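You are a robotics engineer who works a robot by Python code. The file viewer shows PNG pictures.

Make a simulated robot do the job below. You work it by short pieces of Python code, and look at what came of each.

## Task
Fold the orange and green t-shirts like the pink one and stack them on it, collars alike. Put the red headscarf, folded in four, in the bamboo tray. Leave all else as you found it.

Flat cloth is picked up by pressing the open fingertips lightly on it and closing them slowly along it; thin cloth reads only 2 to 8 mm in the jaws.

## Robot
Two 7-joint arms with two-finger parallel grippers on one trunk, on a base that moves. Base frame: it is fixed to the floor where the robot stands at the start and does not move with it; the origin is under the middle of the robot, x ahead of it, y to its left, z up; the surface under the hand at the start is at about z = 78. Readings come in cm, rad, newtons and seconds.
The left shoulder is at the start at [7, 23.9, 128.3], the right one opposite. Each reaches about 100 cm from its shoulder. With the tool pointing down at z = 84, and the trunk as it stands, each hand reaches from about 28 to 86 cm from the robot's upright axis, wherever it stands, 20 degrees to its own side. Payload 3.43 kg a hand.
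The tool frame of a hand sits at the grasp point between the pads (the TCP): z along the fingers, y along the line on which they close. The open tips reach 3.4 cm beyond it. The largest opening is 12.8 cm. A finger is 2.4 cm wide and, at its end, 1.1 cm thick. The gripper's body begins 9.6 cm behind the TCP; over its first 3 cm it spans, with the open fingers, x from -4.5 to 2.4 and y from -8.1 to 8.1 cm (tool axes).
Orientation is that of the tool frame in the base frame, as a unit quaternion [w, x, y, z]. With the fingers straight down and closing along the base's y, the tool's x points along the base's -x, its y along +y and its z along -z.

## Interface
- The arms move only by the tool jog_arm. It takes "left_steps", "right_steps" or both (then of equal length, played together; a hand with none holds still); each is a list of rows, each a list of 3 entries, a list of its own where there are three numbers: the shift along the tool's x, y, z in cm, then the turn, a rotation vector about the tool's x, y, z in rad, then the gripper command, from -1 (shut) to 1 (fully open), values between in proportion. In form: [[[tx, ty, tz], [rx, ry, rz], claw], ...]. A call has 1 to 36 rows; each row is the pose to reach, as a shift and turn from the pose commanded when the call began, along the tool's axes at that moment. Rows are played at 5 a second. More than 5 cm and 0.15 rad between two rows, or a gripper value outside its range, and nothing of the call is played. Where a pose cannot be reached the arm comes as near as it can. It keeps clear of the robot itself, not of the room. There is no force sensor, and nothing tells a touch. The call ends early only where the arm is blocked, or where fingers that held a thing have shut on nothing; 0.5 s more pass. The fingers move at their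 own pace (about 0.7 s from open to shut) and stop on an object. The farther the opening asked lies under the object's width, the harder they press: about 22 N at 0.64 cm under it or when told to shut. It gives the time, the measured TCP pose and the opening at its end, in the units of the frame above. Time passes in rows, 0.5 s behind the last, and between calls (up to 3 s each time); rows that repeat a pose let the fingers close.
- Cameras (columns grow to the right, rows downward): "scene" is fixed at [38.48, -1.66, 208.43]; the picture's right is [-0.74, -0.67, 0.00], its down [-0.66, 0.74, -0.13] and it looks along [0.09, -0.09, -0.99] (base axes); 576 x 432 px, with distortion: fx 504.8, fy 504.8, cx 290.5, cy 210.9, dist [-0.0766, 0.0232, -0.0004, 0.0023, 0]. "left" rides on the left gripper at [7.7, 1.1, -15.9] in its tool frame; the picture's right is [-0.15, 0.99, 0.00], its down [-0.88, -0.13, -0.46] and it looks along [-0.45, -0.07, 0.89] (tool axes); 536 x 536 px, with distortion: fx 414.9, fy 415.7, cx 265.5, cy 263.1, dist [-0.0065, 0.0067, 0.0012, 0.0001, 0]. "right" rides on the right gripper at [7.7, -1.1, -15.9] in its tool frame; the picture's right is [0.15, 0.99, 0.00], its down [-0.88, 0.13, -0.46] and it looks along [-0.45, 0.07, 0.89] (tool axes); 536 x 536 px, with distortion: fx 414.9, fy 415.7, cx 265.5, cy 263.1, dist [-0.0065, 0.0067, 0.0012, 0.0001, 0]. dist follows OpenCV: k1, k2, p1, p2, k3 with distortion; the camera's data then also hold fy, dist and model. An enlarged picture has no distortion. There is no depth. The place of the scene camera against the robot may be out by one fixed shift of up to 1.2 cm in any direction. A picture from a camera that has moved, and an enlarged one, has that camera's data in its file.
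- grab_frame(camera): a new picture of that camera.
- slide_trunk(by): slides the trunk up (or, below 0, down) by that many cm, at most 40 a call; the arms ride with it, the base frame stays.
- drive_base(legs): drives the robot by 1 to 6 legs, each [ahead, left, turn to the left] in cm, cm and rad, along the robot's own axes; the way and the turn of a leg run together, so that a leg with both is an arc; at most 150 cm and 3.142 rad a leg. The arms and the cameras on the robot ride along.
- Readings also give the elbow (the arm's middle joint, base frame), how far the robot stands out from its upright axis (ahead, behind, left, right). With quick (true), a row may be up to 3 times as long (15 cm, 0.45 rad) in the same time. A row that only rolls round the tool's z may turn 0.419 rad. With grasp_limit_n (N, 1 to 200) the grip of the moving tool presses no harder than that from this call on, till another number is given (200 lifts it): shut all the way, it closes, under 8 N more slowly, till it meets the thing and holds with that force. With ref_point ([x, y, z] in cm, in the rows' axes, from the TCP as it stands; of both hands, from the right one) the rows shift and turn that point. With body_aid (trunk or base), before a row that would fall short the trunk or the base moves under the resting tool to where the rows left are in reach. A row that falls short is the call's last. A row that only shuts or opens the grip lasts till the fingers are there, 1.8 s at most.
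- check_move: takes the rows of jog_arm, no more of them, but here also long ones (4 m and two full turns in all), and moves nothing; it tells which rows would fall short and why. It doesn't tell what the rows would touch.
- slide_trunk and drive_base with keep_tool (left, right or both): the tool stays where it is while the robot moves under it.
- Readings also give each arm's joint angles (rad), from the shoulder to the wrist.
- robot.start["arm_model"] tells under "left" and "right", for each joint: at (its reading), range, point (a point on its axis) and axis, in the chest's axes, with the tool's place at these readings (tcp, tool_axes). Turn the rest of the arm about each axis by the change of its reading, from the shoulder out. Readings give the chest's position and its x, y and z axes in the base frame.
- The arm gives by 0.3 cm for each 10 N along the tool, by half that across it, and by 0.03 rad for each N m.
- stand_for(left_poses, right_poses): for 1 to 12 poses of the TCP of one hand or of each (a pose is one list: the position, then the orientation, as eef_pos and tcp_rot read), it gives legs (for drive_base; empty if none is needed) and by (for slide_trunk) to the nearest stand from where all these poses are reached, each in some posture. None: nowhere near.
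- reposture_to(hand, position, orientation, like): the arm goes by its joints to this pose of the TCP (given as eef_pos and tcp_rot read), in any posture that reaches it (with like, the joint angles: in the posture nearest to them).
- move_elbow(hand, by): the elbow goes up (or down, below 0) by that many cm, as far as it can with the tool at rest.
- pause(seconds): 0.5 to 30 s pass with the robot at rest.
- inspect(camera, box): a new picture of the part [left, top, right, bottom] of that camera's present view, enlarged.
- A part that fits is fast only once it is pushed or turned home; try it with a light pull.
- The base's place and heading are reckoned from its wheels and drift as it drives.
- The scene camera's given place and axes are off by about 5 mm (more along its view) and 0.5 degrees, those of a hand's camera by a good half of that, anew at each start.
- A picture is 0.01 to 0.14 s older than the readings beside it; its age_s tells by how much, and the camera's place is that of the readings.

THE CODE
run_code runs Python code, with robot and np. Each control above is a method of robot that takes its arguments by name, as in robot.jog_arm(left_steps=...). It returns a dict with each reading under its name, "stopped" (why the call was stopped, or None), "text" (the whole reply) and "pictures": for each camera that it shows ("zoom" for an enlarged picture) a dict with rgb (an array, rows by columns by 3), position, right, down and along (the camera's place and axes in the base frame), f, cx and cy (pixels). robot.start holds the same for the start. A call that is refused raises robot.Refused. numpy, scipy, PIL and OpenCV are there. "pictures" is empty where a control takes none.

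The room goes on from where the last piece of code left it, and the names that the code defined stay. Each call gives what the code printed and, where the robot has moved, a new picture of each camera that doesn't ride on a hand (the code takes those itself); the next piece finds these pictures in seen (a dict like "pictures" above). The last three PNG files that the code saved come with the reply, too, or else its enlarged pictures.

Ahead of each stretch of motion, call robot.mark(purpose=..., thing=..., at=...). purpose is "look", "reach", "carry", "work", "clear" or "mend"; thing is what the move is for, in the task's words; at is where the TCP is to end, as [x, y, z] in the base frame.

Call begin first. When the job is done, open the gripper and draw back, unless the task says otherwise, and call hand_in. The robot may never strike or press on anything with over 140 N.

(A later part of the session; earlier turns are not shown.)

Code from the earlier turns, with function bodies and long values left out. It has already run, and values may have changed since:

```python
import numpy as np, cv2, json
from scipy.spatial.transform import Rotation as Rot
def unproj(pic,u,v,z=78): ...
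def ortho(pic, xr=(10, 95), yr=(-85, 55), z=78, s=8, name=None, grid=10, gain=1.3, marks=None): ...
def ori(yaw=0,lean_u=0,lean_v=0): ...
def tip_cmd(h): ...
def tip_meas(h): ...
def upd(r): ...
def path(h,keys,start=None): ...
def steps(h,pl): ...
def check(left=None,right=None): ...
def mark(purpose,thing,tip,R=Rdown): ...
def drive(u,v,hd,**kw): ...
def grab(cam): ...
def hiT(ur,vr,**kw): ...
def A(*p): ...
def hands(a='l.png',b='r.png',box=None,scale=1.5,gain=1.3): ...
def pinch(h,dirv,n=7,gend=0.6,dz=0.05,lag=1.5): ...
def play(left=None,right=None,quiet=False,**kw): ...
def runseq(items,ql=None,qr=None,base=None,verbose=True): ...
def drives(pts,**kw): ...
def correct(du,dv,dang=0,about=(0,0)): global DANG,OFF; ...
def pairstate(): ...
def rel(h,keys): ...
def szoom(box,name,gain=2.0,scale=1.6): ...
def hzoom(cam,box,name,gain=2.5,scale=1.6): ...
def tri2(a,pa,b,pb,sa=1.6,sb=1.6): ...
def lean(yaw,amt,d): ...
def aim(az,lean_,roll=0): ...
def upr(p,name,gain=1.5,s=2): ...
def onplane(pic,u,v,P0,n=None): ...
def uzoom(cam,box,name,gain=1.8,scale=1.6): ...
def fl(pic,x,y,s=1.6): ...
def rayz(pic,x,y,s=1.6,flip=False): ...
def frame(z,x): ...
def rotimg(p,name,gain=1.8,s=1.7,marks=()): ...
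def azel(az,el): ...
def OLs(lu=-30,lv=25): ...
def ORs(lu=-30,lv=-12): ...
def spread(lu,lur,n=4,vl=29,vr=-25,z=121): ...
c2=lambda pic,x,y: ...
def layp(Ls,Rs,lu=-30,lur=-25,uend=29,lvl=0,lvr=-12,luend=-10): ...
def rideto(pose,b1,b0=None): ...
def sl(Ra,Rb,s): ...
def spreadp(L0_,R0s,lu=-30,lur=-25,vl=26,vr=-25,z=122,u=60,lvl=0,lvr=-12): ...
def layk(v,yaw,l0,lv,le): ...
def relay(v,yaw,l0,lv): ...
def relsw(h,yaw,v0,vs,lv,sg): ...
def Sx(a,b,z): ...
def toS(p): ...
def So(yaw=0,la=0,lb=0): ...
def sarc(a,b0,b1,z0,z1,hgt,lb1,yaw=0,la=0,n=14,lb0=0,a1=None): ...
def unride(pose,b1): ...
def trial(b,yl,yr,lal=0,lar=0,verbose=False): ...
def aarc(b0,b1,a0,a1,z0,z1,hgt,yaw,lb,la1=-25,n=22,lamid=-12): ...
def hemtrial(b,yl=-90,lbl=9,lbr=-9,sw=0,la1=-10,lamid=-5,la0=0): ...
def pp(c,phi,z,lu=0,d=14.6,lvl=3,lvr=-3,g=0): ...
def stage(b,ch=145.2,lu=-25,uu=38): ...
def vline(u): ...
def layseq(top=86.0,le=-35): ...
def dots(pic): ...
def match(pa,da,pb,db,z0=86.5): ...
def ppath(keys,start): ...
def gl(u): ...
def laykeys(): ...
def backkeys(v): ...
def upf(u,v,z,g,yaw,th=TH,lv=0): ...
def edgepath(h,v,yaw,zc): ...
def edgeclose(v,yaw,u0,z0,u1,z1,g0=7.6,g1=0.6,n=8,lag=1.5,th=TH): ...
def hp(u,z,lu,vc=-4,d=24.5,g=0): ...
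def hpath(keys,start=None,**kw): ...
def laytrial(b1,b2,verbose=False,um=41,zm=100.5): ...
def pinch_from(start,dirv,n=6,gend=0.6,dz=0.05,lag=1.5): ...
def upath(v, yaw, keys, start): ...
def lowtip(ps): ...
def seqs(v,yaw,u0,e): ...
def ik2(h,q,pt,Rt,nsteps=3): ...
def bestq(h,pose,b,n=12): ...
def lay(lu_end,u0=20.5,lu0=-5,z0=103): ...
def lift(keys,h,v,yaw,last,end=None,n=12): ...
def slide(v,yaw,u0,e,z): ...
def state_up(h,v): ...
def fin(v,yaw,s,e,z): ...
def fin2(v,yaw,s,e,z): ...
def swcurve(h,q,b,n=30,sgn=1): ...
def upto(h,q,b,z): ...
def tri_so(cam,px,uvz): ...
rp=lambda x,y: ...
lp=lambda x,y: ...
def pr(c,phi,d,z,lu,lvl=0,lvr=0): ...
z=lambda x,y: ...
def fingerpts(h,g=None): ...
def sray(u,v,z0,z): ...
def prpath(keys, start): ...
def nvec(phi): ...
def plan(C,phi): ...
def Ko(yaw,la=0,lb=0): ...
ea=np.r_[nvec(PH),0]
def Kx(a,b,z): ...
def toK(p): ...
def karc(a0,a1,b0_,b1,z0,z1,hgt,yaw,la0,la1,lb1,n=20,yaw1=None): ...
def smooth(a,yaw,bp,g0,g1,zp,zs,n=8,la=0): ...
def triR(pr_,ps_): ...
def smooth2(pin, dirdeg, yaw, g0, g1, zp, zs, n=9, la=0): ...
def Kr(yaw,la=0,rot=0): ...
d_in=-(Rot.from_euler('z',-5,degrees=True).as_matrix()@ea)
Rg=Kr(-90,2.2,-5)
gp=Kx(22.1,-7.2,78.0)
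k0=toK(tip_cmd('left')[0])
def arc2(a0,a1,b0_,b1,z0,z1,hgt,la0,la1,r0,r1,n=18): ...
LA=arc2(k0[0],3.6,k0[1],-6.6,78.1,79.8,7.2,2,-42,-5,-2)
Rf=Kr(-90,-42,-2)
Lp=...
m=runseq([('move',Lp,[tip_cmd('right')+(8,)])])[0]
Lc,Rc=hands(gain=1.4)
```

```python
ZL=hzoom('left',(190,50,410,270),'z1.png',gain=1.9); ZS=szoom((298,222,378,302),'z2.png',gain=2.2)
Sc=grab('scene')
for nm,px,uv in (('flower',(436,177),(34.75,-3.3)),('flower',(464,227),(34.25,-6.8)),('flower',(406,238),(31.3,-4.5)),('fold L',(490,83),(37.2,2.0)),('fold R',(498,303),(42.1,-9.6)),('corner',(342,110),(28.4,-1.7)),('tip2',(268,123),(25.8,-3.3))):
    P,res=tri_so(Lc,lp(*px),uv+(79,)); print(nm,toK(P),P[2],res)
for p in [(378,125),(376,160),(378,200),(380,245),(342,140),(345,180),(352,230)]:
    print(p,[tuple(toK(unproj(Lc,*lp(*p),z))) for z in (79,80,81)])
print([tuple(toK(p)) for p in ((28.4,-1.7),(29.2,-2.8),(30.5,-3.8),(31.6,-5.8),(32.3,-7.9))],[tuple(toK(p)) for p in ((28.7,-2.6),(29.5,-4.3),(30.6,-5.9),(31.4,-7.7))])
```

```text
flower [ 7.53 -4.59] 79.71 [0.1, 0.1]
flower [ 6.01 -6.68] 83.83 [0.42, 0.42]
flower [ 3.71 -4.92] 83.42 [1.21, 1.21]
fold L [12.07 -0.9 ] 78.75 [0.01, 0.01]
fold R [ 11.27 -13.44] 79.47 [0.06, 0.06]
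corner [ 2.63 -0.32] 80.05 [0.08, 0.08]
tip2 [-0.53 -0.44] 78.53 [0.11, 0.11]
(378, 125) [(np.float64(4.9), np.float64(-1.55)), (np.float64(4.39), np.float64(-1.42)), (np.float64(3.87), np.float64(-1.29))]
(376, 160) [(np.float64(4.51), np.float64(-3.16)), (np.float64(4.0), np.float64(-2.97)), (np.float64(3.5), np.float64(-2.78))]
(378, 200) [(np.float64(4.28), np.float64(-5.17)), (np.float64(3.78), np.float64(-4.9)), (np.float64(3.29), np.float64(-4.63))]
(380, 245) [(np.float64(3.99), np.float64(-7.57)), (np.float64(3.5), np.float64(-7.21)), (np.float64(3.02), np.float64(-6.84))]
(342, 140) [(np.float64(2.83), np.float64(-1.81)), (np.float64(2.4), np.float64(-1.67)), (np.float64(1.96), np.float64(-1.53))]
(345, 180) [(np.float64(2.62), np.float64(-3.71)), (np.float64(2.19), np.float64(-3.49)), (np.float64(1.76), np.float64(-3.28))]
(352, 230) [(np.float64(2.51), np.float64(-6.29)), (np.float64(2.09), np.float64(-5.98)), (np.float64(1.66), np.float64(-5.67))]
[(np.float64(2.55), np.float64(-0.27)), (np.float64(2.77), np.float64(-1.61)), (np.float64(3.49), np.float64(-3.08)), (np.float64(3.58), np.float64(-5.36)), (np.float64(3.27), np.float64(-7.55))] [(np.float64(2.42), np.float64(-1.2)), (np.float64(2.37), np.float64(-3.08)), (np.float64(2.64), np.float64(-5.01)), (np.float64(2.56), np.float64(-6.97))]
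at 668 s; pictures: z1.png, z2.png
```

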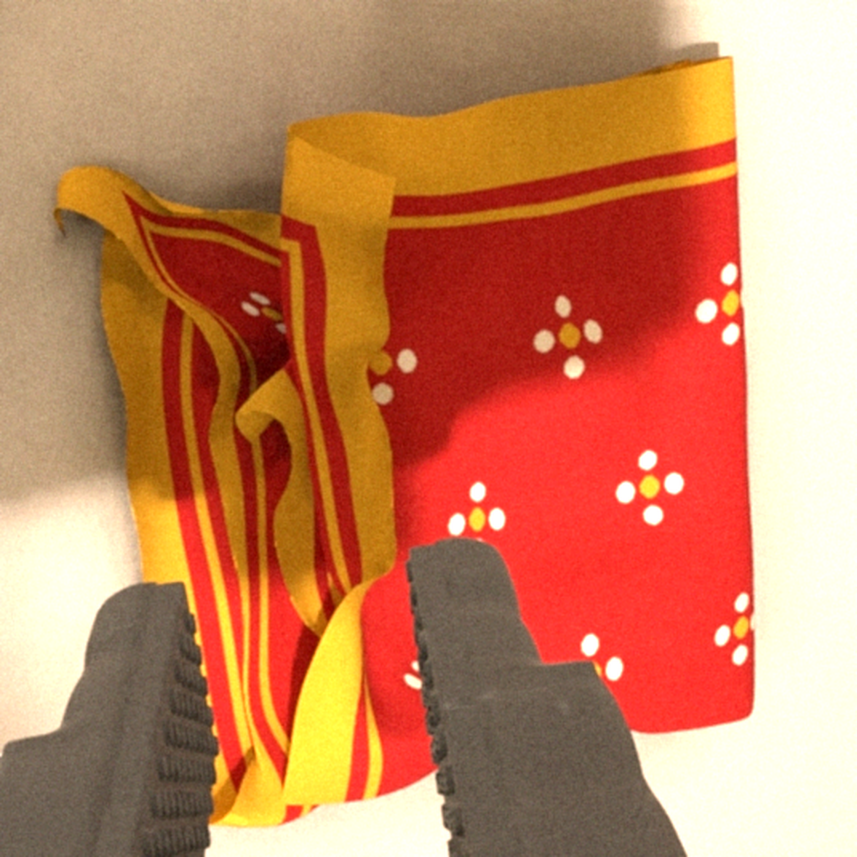

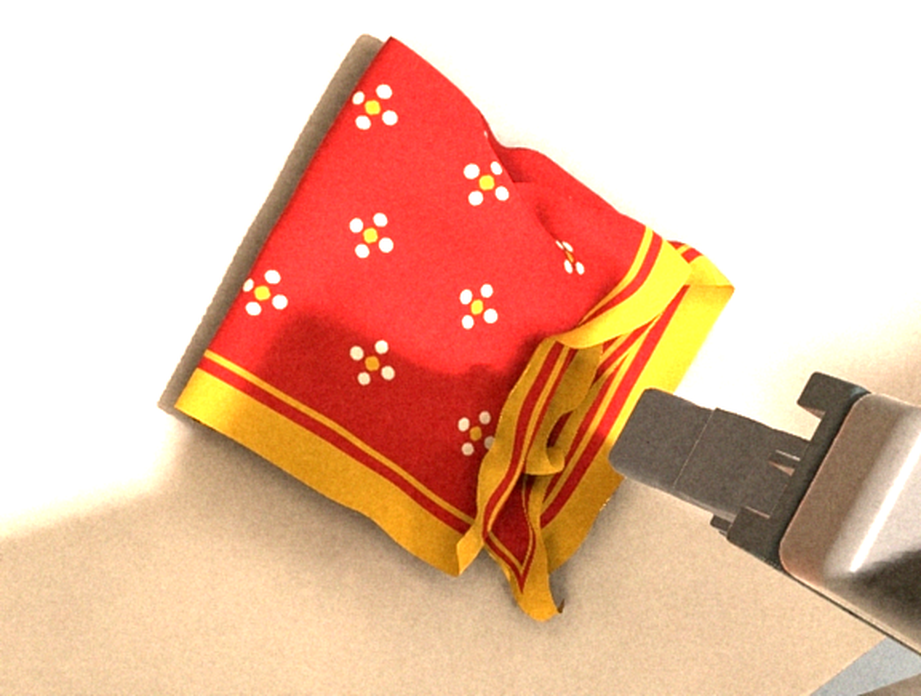

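```python
def smoothA(ap,b,g0,g1,zp,zs,n=9,rot=-2):
    out=[]
    for i in range(n+2):
        s=min(1,i/n); g=g0+(g1-g0)*s; sg=np.clip((i+0.4)/n,0,1) if i else 0
        t=np.degrees(np.arctan2(zs-zp,max(g,3.0)+1.1))
        out.append((Kx(ap-g/2,b,zp+np.sin(np.radians(t))*(g/2+0.55)),Kr(-90,t,rot),g0+(g1-g0)*sg))
    return out
SL=smoothA(6.9,-4.3,1.4,7.6,78.2,78.7)
Lp=path('left',[(7,SL[0][0]+A(0.2,0,4.2),SL[0][1],1.4),(4,)+SL[0]])+SL[1:]
Lp+=path('left',[(4,SL[-1][0]+A(0,0,5),SL[-1][1],7.6)],start=SL[-1])
m=runseq([('move',Lp,[tip_cmd('right')+(8,)])])[0]; print(steps('left',Lp))
if m['ev']<37 and m['err']<0.05 and steps('left',Lp)[1]<0.15:
    mark('work','red headscarf',SL[-1][0],SL[-1][1])
    play(Lp,None); Lc,Rc=hands(gain=1.4); ZL=hzoom('left',(130,50,410,330),'z1.png',gain=1.9)
```

```text
move {'ev': 25.1, 'err': 0.001, 'gap': 12.1, 'q4': 1.54} L [ 23.3  25.1 124.4] [ 1.2   0.32 -1.96  1.79  1.15 -1.18  0.21] R [ 36.7 -61.2 128.2] [ 1.18  0.79 -1.59  2.07  1.05 -1.44  0.88]
(2.11, 0.08)
t 673.9 stopped None base [-14.5, -16.09, 0.035] chest z 140.29
left tip [30.75 -5.09 83.48] err [ 0.05 -0.02  0.03] rot err 0.004 open 7.61 elbow [ 23.   25.4 124.2] q [1.199, 0.344, -1.946, 1.817, 1.133, -1.187, 0.218]
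right tip [ 43.98 -28.08  96.03] err [-0.02 -0.08  0.03] rot err 0.003 open 7.99 elbow [ 37.2 -61.5 128. ] q [1.185, 0.789, -1.59, 2.096, 1.042, -1.463, 0.904]
at 674 s; pictures: scene, hands.png, z1.png
```

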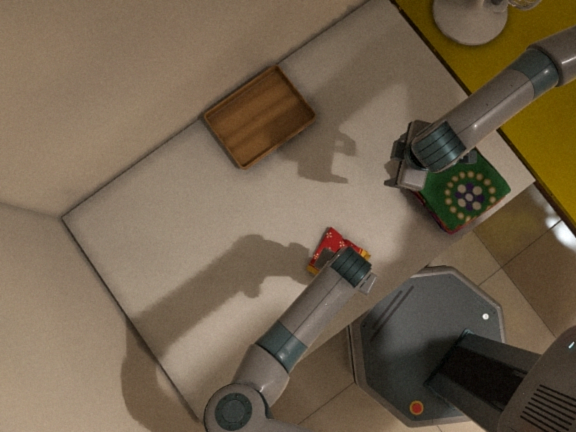

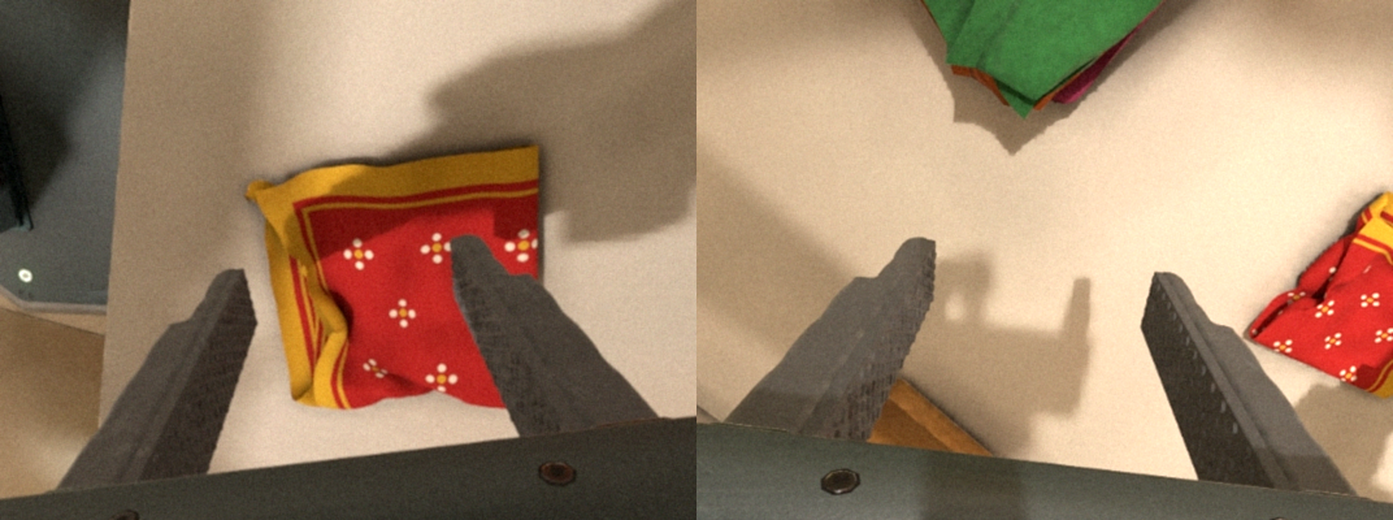

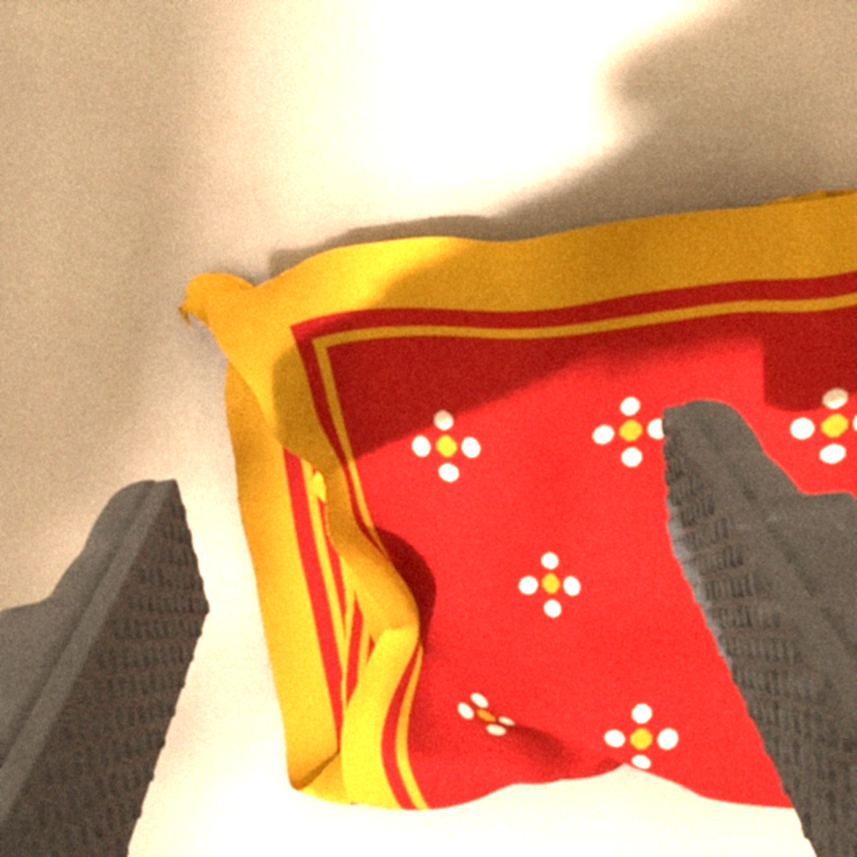

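```python
print(toK(unproj(ZL,415/1.6,620/1.6,80.5)))
SL=smoothA(6.8,-7.4,1.4,7.4,78.2,78.65)
Lp=path('left',[(5,SL[0][0]+A(0.2,0,4.2),SL[0][1],1.4),(4,)+SL[0]])+SL[1:]
Lp+=path('left',[(3,SL[-1][0]+A(0.5,0.2,3.5),SL[-1][1],7.4),(5,Kx(10,-7,84.5),Kr(-90,0,-4),3.4)],start=SL[-1])
m=runseq([('move',Lp,[tip_cmd('right')+(8,)])])[0]; print(steps('left',Lp))
if m['ev']<37 and m['err']<0.05 and steps('left',Lp)[1]<0.15:
    mark('work','red headscarf',SL[-1][0],SL[-1][1])
    play(Lp,None); Lc,Rc=hands(gain=1.4); ortho(Lc,(22,48),(-18,8),z=78.8,s=32,name='z2.png',grid=2,gain=1.5)
```

```text
[ 2.45 -7.2 ]
move {'ev': 24.5, 'err': 0.001, 'gap': 9.5, 'q4': 1.49} L [ 24.9  23.3 125.8] [ 1.24  0.28 -1.92  1.62  1.21 -1.17  0.05] R [ 36.7 -61.2 128.2] [ 1.18  0.79 -1.59  2.07  1.05 -1.44  0.88]
(1.85, 0.013)
t 679.8 stopped None base [-14.5, -16.09, 0.035] chest z 140.3
left tip [38.08 -4.45 84.49] err [ 0.01 -0.05 -0.01] rot err 0.005 open 3.38 elbow [ 24.9  23.5 125.8] q [1.243, 0.29, -1.918, 1.649, 1.19, -1.18, 0.061]
right tip [ 44.   -28.07  96.02] err [-0.   -0.07  0.02] rot err 0.003 open 7.99 elbow [ 37.2 -61.5 128. ] q [1.185, 0.789, -1.59, 2.098, 1.042, -1.463, 0.904]
at 680 s; pictures: scene, hands.png, z2.png
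```

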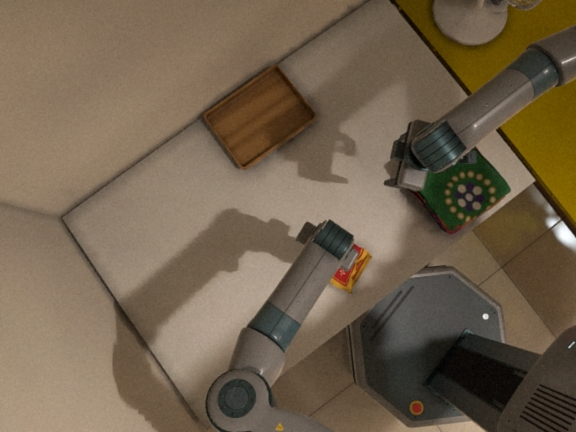

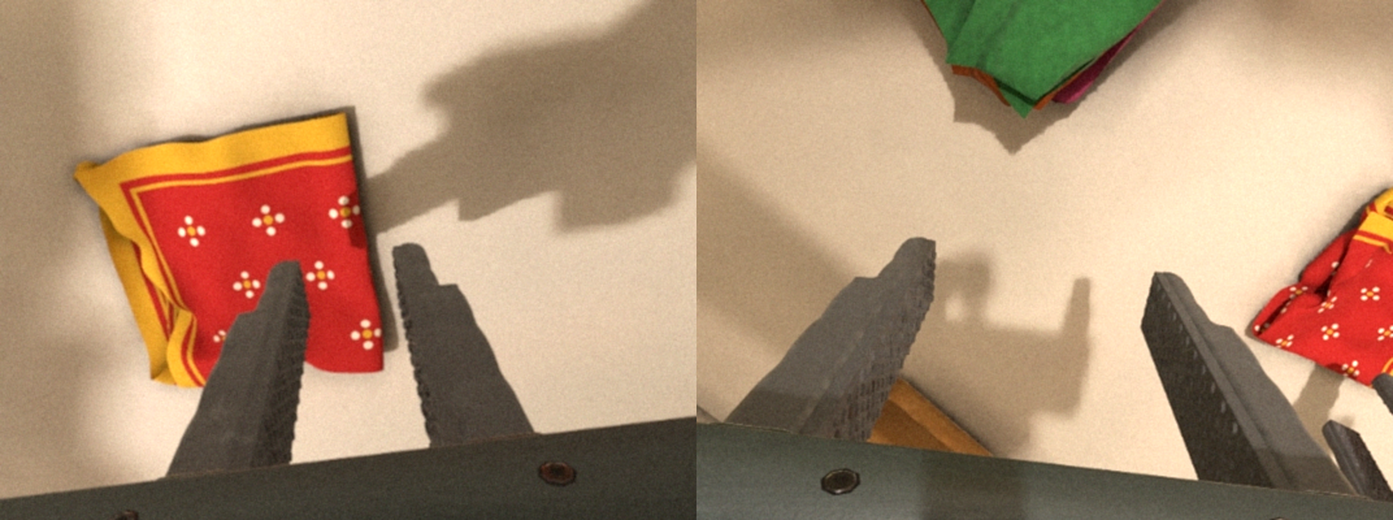

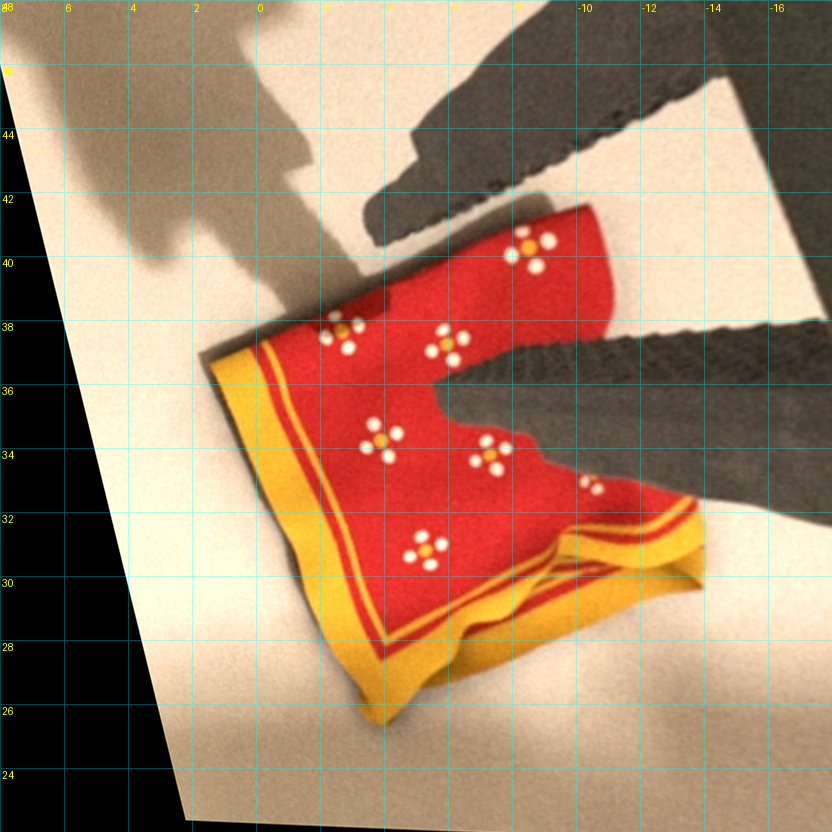

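```python
Rg=Kr(-90,3,-3.5); gp=Kx(9.95,-7.5,78.17); d_in=-(Rot.from_euler('z',-3.5,degrees=True).as_matrix()@ea)
mark('reach','red headscarf',gp,Rg)
Lp=path('left',[(3,gp+A(0,0,2.8),Rg,2.9),(4,gp,Rg,2.9)])
play(Lp,None,quiet=True); ZL=hzoom('left',(130,80,410,360),'z1.png',gain=1.6); print(tip_meas('left')[0])
Lp=pinch('left',d_in,n=7,gend=0.7,dz=0.12,lag=1.2)
play(Lp,None); ZL=hzoom('left',(130,80,410,360),'z2.png',gain=1.6)
```

```text
[38.32 -4.96 78.21]
t 684.4 stopped None base [-14.5, -16.09, 0.035] chest z 140.38
left tip [37.29 -5.38 78.29] err [ 0.05 -0.07  0.  ] rot err 0.007 open 0.22 elbow [ 24.1  21.1 121.8] q [1.143, 0.239, -1.936, 1.491, 1.197, -1.11, -0.017]
right tip [ 43.98 -28.09  96.03] err [-0.02 -0.09  0.03] rot err 0.003 open 7.99 elbow [ 37.1 -61.4 128.1] q [1.183, 0.787, -1.59, 2.096, 1.04, -1.461, 0.904]
at 684 s; pictures: scene, z1.png, z2.png
```

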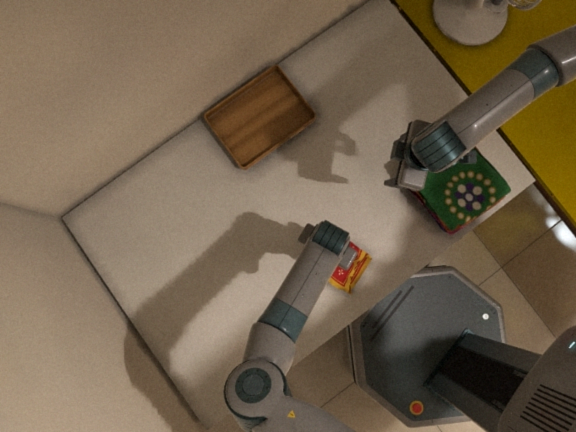

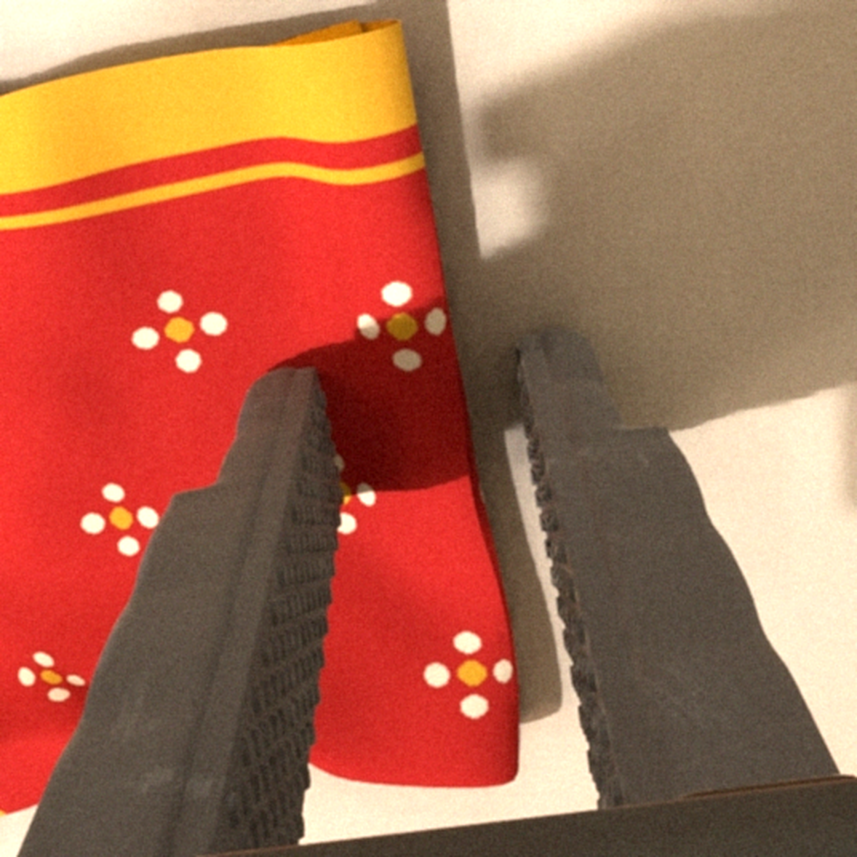

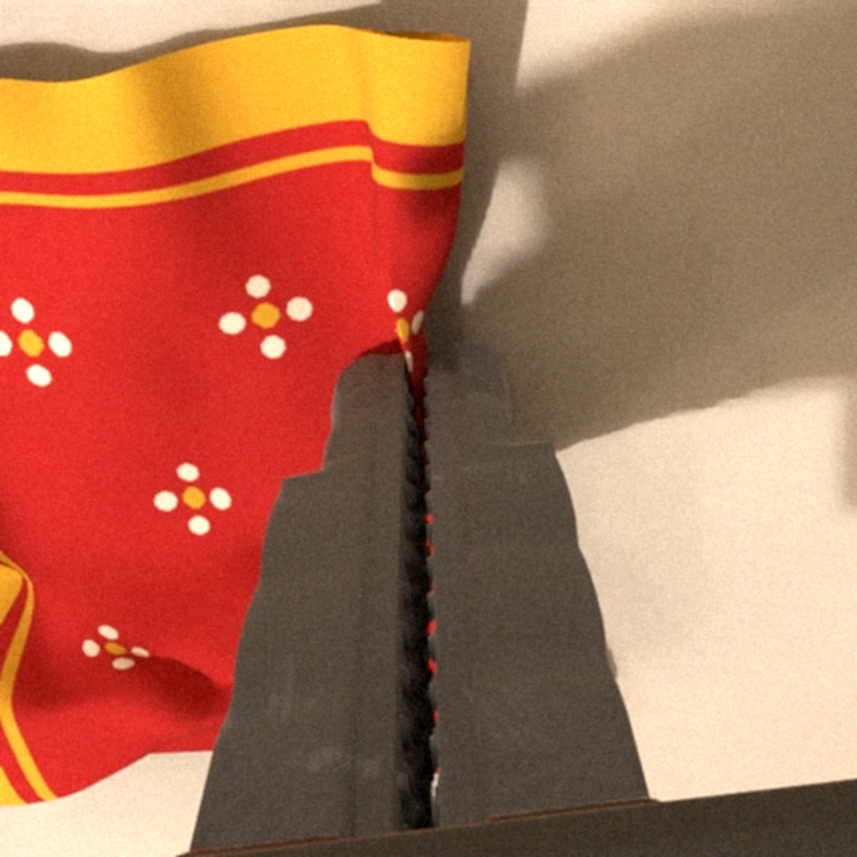

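```python
pl_,Rl_=tip_cmd('left')
Lp=path('left',[(4,pl_+A(0.6,0.2,4),Kr(-90,0,-3.5),0),(9,A(48,-4,93.5),ori(-76,-12,0),0)])
m=runseq([('move',Lp,[tip_cmd('right')+(8,)])])[0]; print(steps('left',Lp))
mark('carry','red headscarf',A(80.8,-12.2,79.4),ori(-90,-22,0))
play(Lp,None); Lc,Rc=hands(gain=1.4)
ZR=hzoom('right',(336,100,536,400),'z2.png',gain=1.8)
```

```text
move {'ev': 23.7, 'err': 0.001, 'gap': 10.5, 'q4': 1.49} L [ 26.7  23.5 131.7] [ 1.38  0.27 -1.87  1.61  1.16 -1.15 -0.1 ] R [ 36.7 -61.2 128.2] [ 1.18  0.79 -1.59  2.07  1.05 -1.44  0.88]
(2.18, 0.029)
t 687.5 stopped None base [-14.5, -16.09, 0.035] chest z 140.26
left tip [48.04 -4.04 93.59] err [ 0.04 -0.04  0.09] rot err 0.004 open 0.22 elbow [ 26.7  23.8 132.1] q [1.398, 0.286, -1.88, 1.651, 1.147, -1.157, -0.07]
right tip [ 43.99 -28.08  96.03] err [-0.01 -0.08  0.03] rot err 0.003 open 7.99 elbow [ 37.2 -61.5 128. ] q [1.185, 0.789, -1.59, 2.098, 1.042, -1.463, 0.906]
at 688 s; pictures: scene, hands.png, z2.png
```

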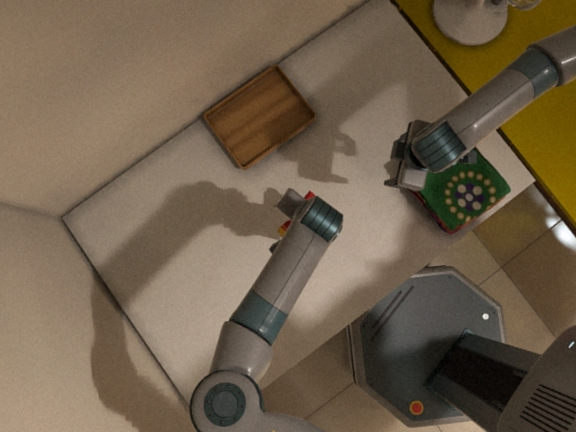

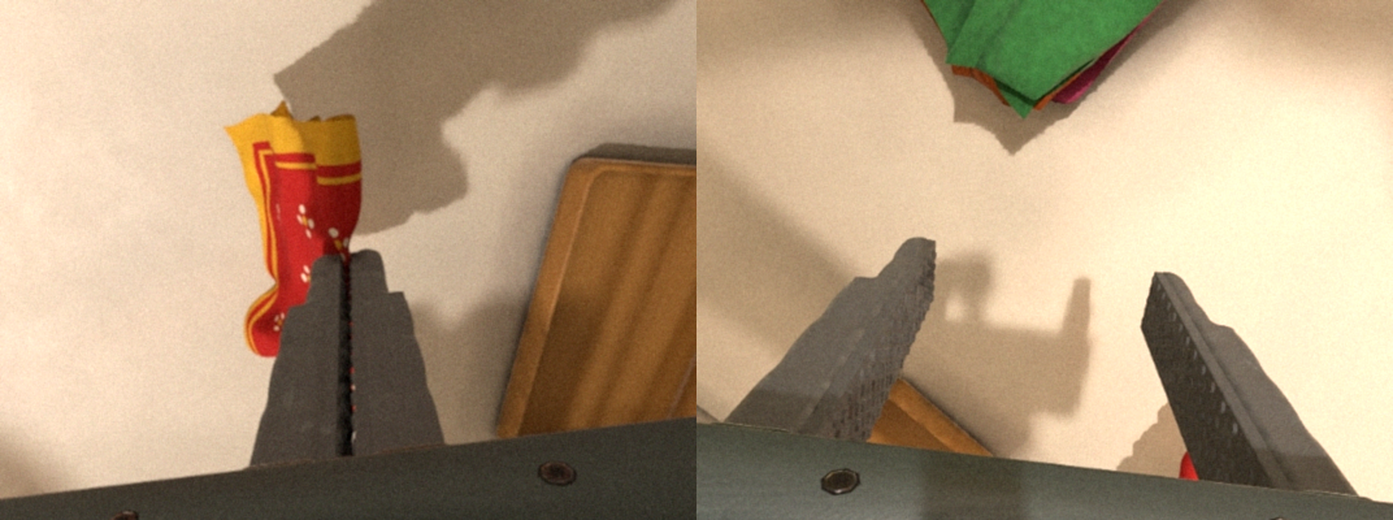

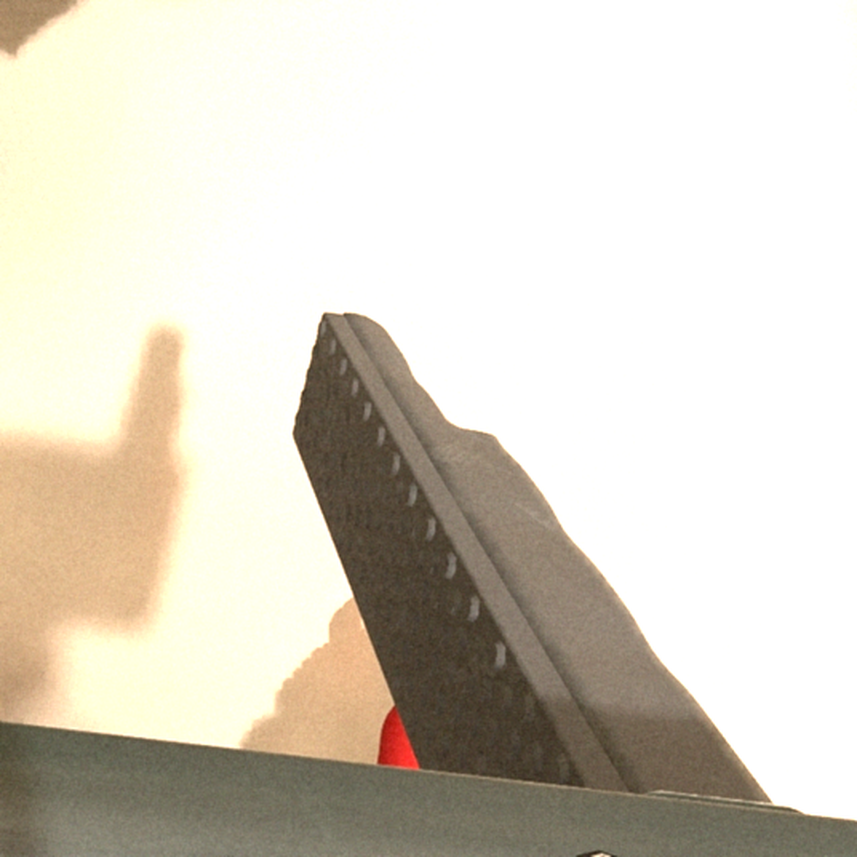

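```python
B=(4,-19,3,140.3); print(rideto(tip_cmd('left')+(0,),B)[0],rideto(tip_cmd('right')+(0,),B)[0])
hiT((62,90),(-28,4),s=26,name='tray.png',gain=1.8,z=82,grid=2)
drive(*B[:3]); Lc,Rc=hands(gain=1.4)
ortho(Lc,(62,90),(-28,4),z=82,s=26,name='z2.png',grid=2,gain=1.6);
```

```text
[ 65.43 -15.22  93.5 ] [ 56.78 -37.97  96.  ]
t 690.4 stopped None base [0.54, -19.07, -0.16] chest z 140.26
left tip [ 65.64 -15.6   93.44] err [0. 0. 0.] rot err 0.0 open 0.22 elbow [ 50.1  16.  132.1] q [1.398, 0.288, -1.881, 1.66, 1.141, -1.162, -0.061]
right tip [ 56.89 -38.39  95.91] err [0. 0. 0.] rot err 0.0 open 7.99 elbow [ 43.3 -69.6 128. ] q [1.185, 0.791, -1.588, 2.107, 1.04, -1.466, 0.911]
baseT [  3.8 -19.5   3.2]
at 691 s; pictures: scene, tray.png, hands.png, z2.png
```

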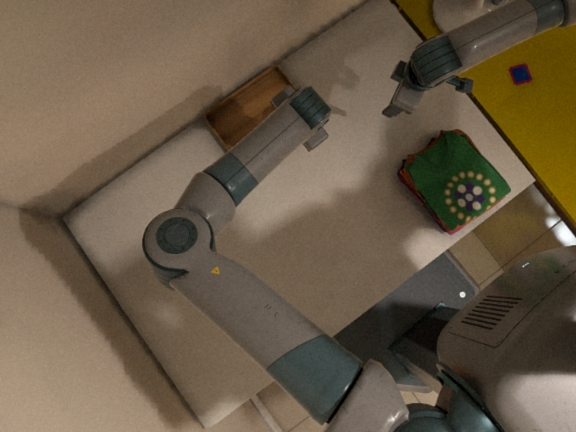

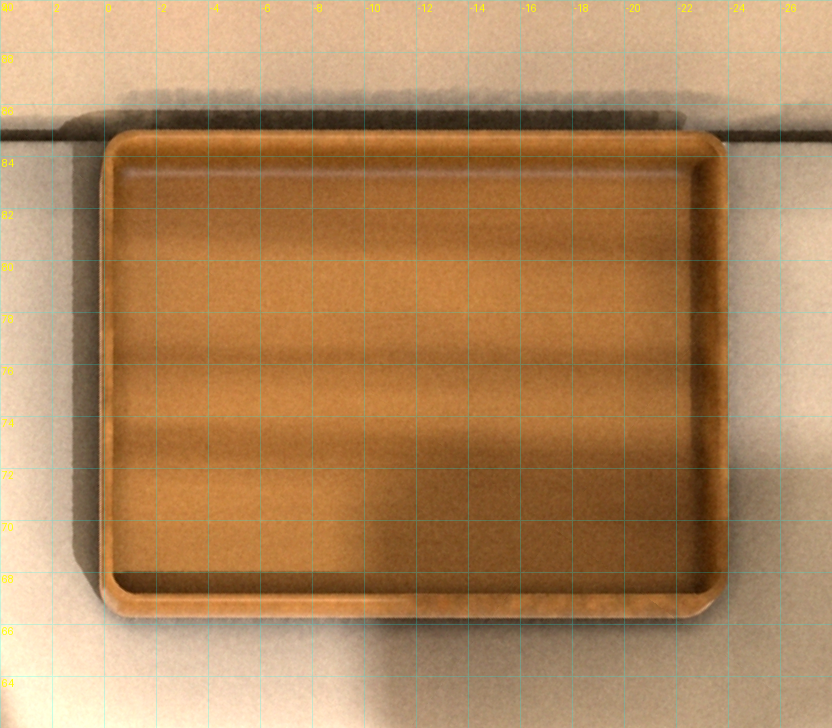

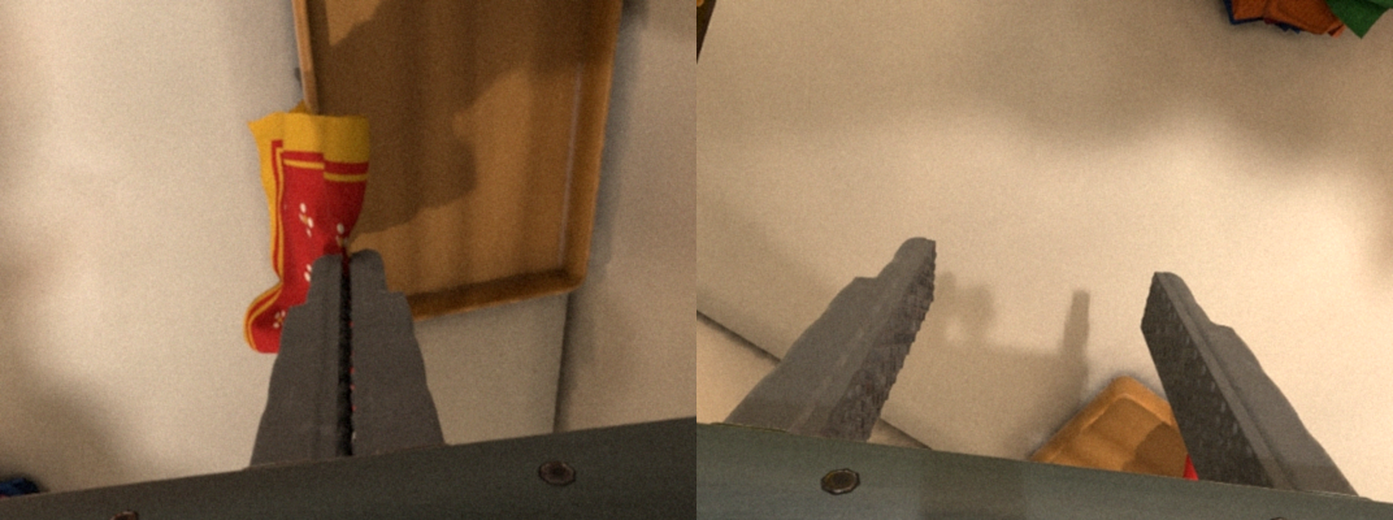

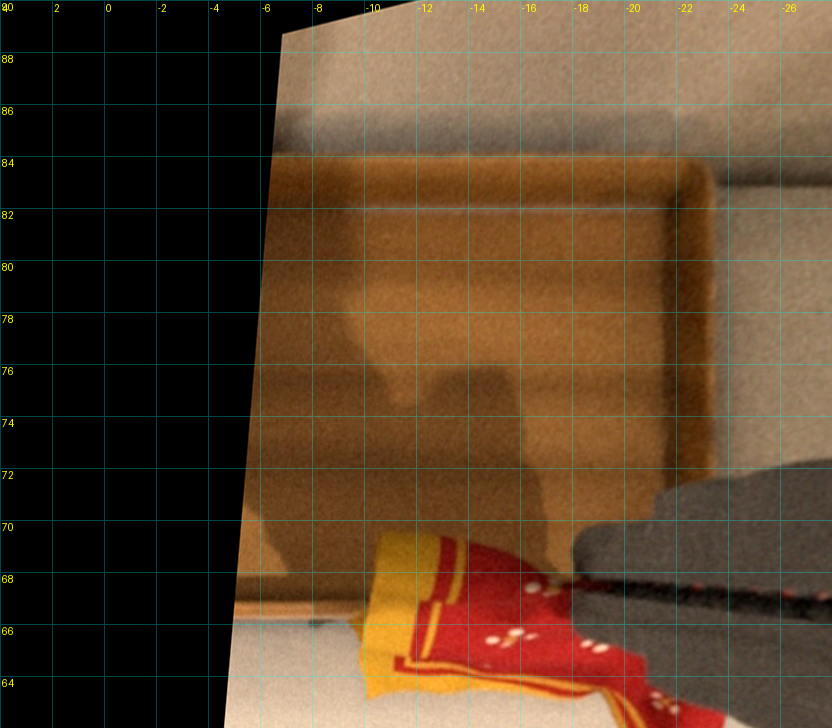

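```python
correct(0.55,-0.1)
Lp=path('left',[(5,A(68,-12.9,89.5),ori(-90,-16,0),0),(5,A(73.5,-12.4,86.5),ori(-90,-20,0),0),(4,A(77,-12.4,83),ori(-90,-20,0),0),(5,A(79.4,-12.4,79.8),ori(-90,-20,0),0)])
m=runseq([('move',Lp,[tip_cmd('right')+(8,)])])[0]; check(Lp,None)
if m['err']<0.05 and m['gap']>3:
    mark('carry','red headscarf',Lp[-1][0],Lp[-1][1])
    play(Lp,None); Lc,Rc=hands(gain=1.6); ortho(Lc,(62,90),(-28,4),z=79,s=26,name='z2.png',grid=2,gain=1.8)
```

```text
move {'ev': 16.0, 'err': 0.002, 'gap': 12.1, 'q4': 0.88} L [ 48.6   7.  122.7] [ 1.17  0.07 -1.93  0.88  1.13 -0.83 -0.51] R [ 43.6 -69.6 128.1] [ 1.18  0.79 -1.59  2.06  1.05 -1.44  0.87]
every row is in reach {'left': (1.36, 0.019)}
t 696.2 stopped None base [0.57, -19.07, -0.16] chest z 140.3
left tip [ 79.31 -12.32  79.9 ] err [-0.09  0.08  0.1 ] rot err 0.007 open 0.22 elbow [ 49.2   8.5 123. ] q [1.18, 0.113, -1.918, 0.963, 1.075, -0.845, -0.447]
right tip [ 57.31 -38.37  96.03] err [-0.13  0.12  0.12] rot err 0.003 open 7.99 elbow [ 44.  -69.7 128. ] q [1.185, 0.789, -1.59, 2.098, 1.042, -1.463, 0.906]
at 697 s; pictures: scene, hands.png, z2.png
```

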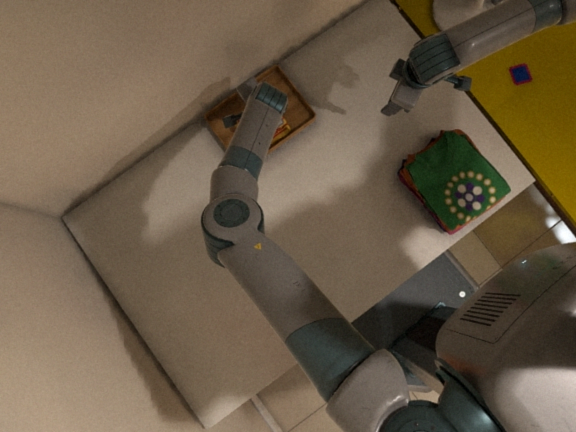

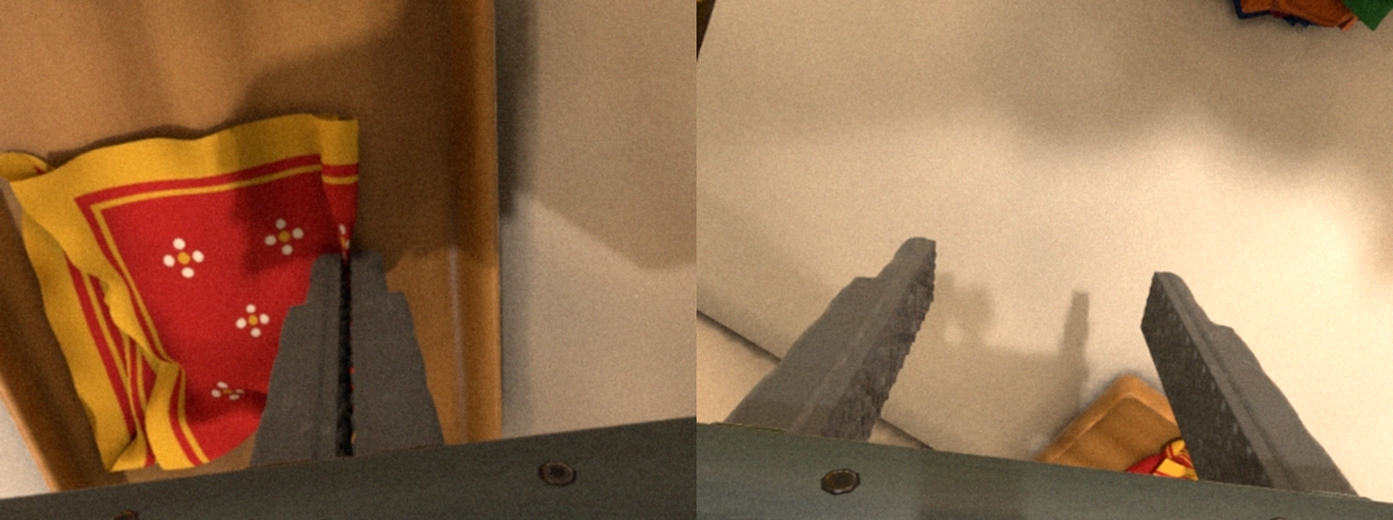

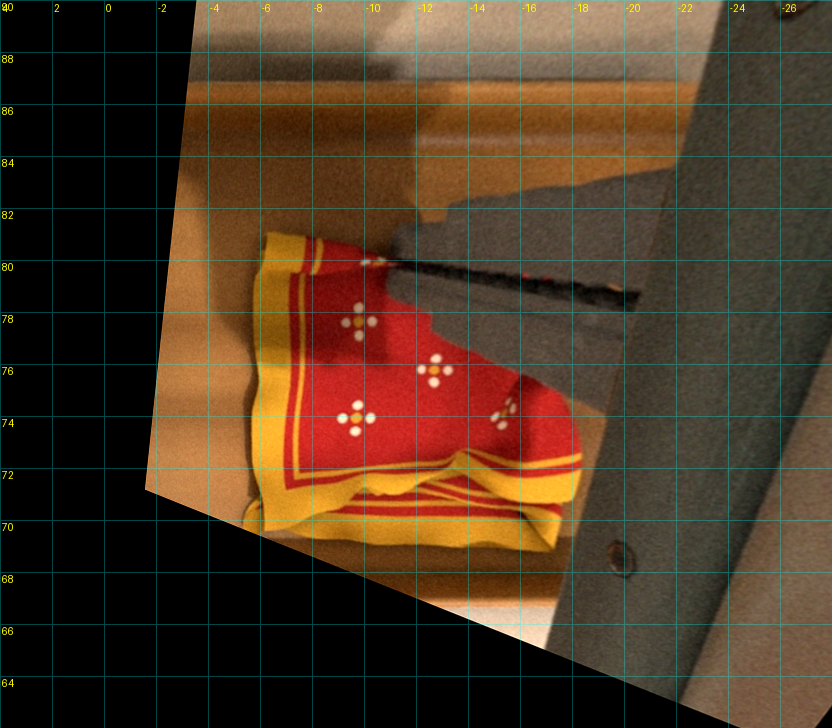

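```python
Ro=ori(-90,-20,0)
Lp=path('left',[(2,A(80.0,-12.4,79.6),Ro,0),(5,A(81.6,-12.4,79.9),Ro,2.0),(3,A(81.2,-12.4,83),ori(-90,-22,0),2.0),(4,A(79,-12.4,87.5),ori(-90,-22,0),2.0)])
m=runseq([('move',Lp,[tip_cmd('right')+(8,)])])[0]; check(Lp,None)
if m['err']<0.05:
    mark('clear','red headscarf',Lp[-1][0],Lp[-1][1])
    play(Lp,None); Lc,Rc=hands(gain=1.6); ortho(Lc,(62,90),(-28,4),z=79.3,s=26,name='z2.png',grid=2,gain=1.8)
```

```text
move {'ev': 11.3, 'err': 0.002, 'gap': 17.4, 'q4': 0.72} L [ 50.1  11.3 127.8] [ 1.29  0.17 -1.91  1.16  1.06 -0.94 -0.35] R [ 43.7 -69.6 128.2] [ 1.18  0.79 -1.59  2.06  1.05 -1.44  0.88]
every row is in reach {'left': (1.38, 0.012)}
t 701.5 stopped None base [0.57, -19.07, -0.16] chest z 140.21
left tip [ 78.86 -12.3   87.66] err [-0.14  0.1   0.16] rot err 0.007 open 1.97 elbow [ 50.5  12.4 128.2] q [1.309, 0.202, -1.918, 1.234, 1.025, -0.953, -0.295]
right tip [ 57.28 -38.35  96.04] err [-0.16  0.14  0.13] rot err 0.003 open 7.99 elbow [ 44.  -69.7 128. ] q [1.185, 0.789, -1.588, 2.1, 1.044, -1.464, 0.906]
at 701 s; pictures: scene, hands.png, z2.png
```

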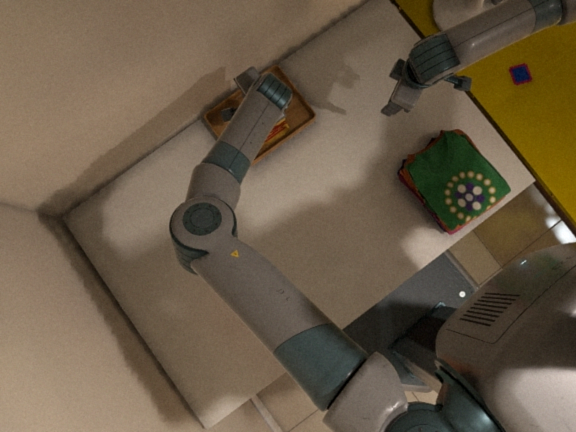

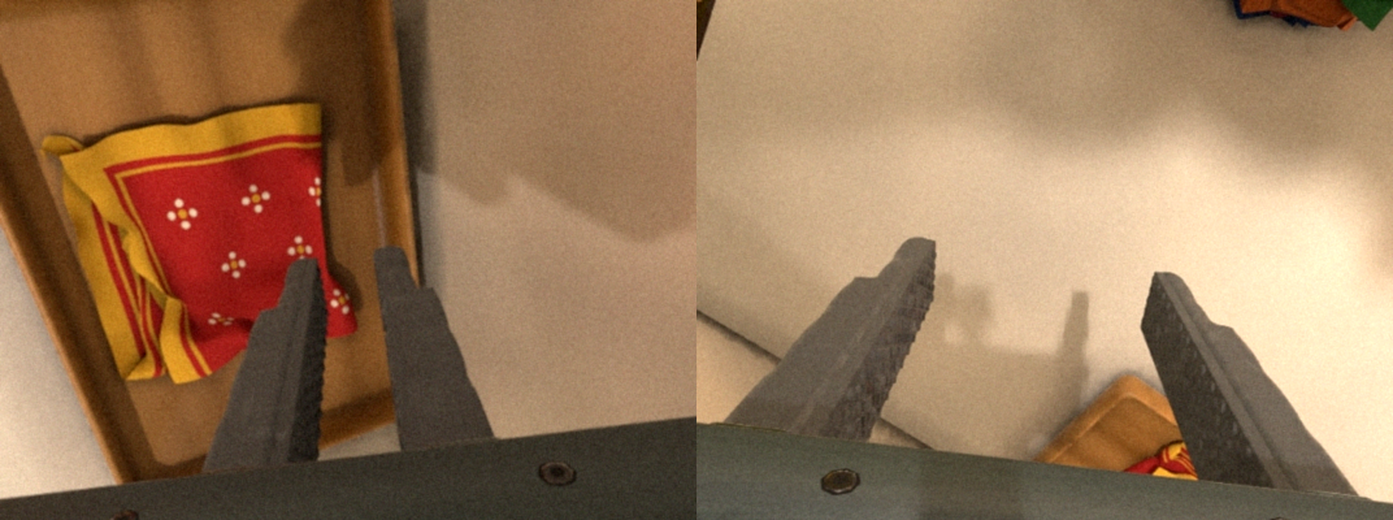

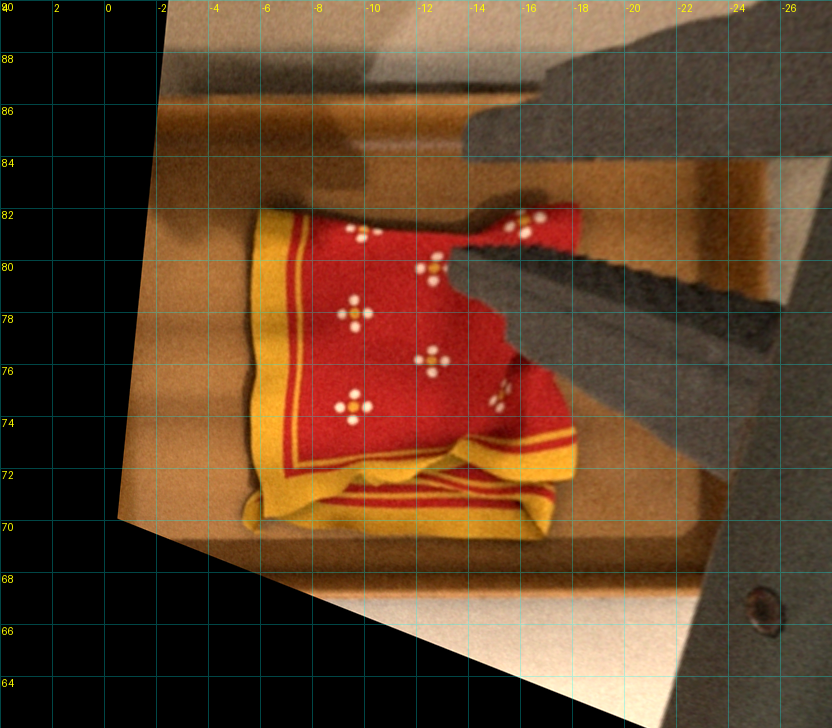

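```python
ZL=hzoom('left',(20,60,300,340),'z1.png',gain=2.2); ZR=hzoom('right',(250,270,410,400),'z2.png',gain=2.0)
```

```text
at 701 s; pictures: z1.png, z2.png
```

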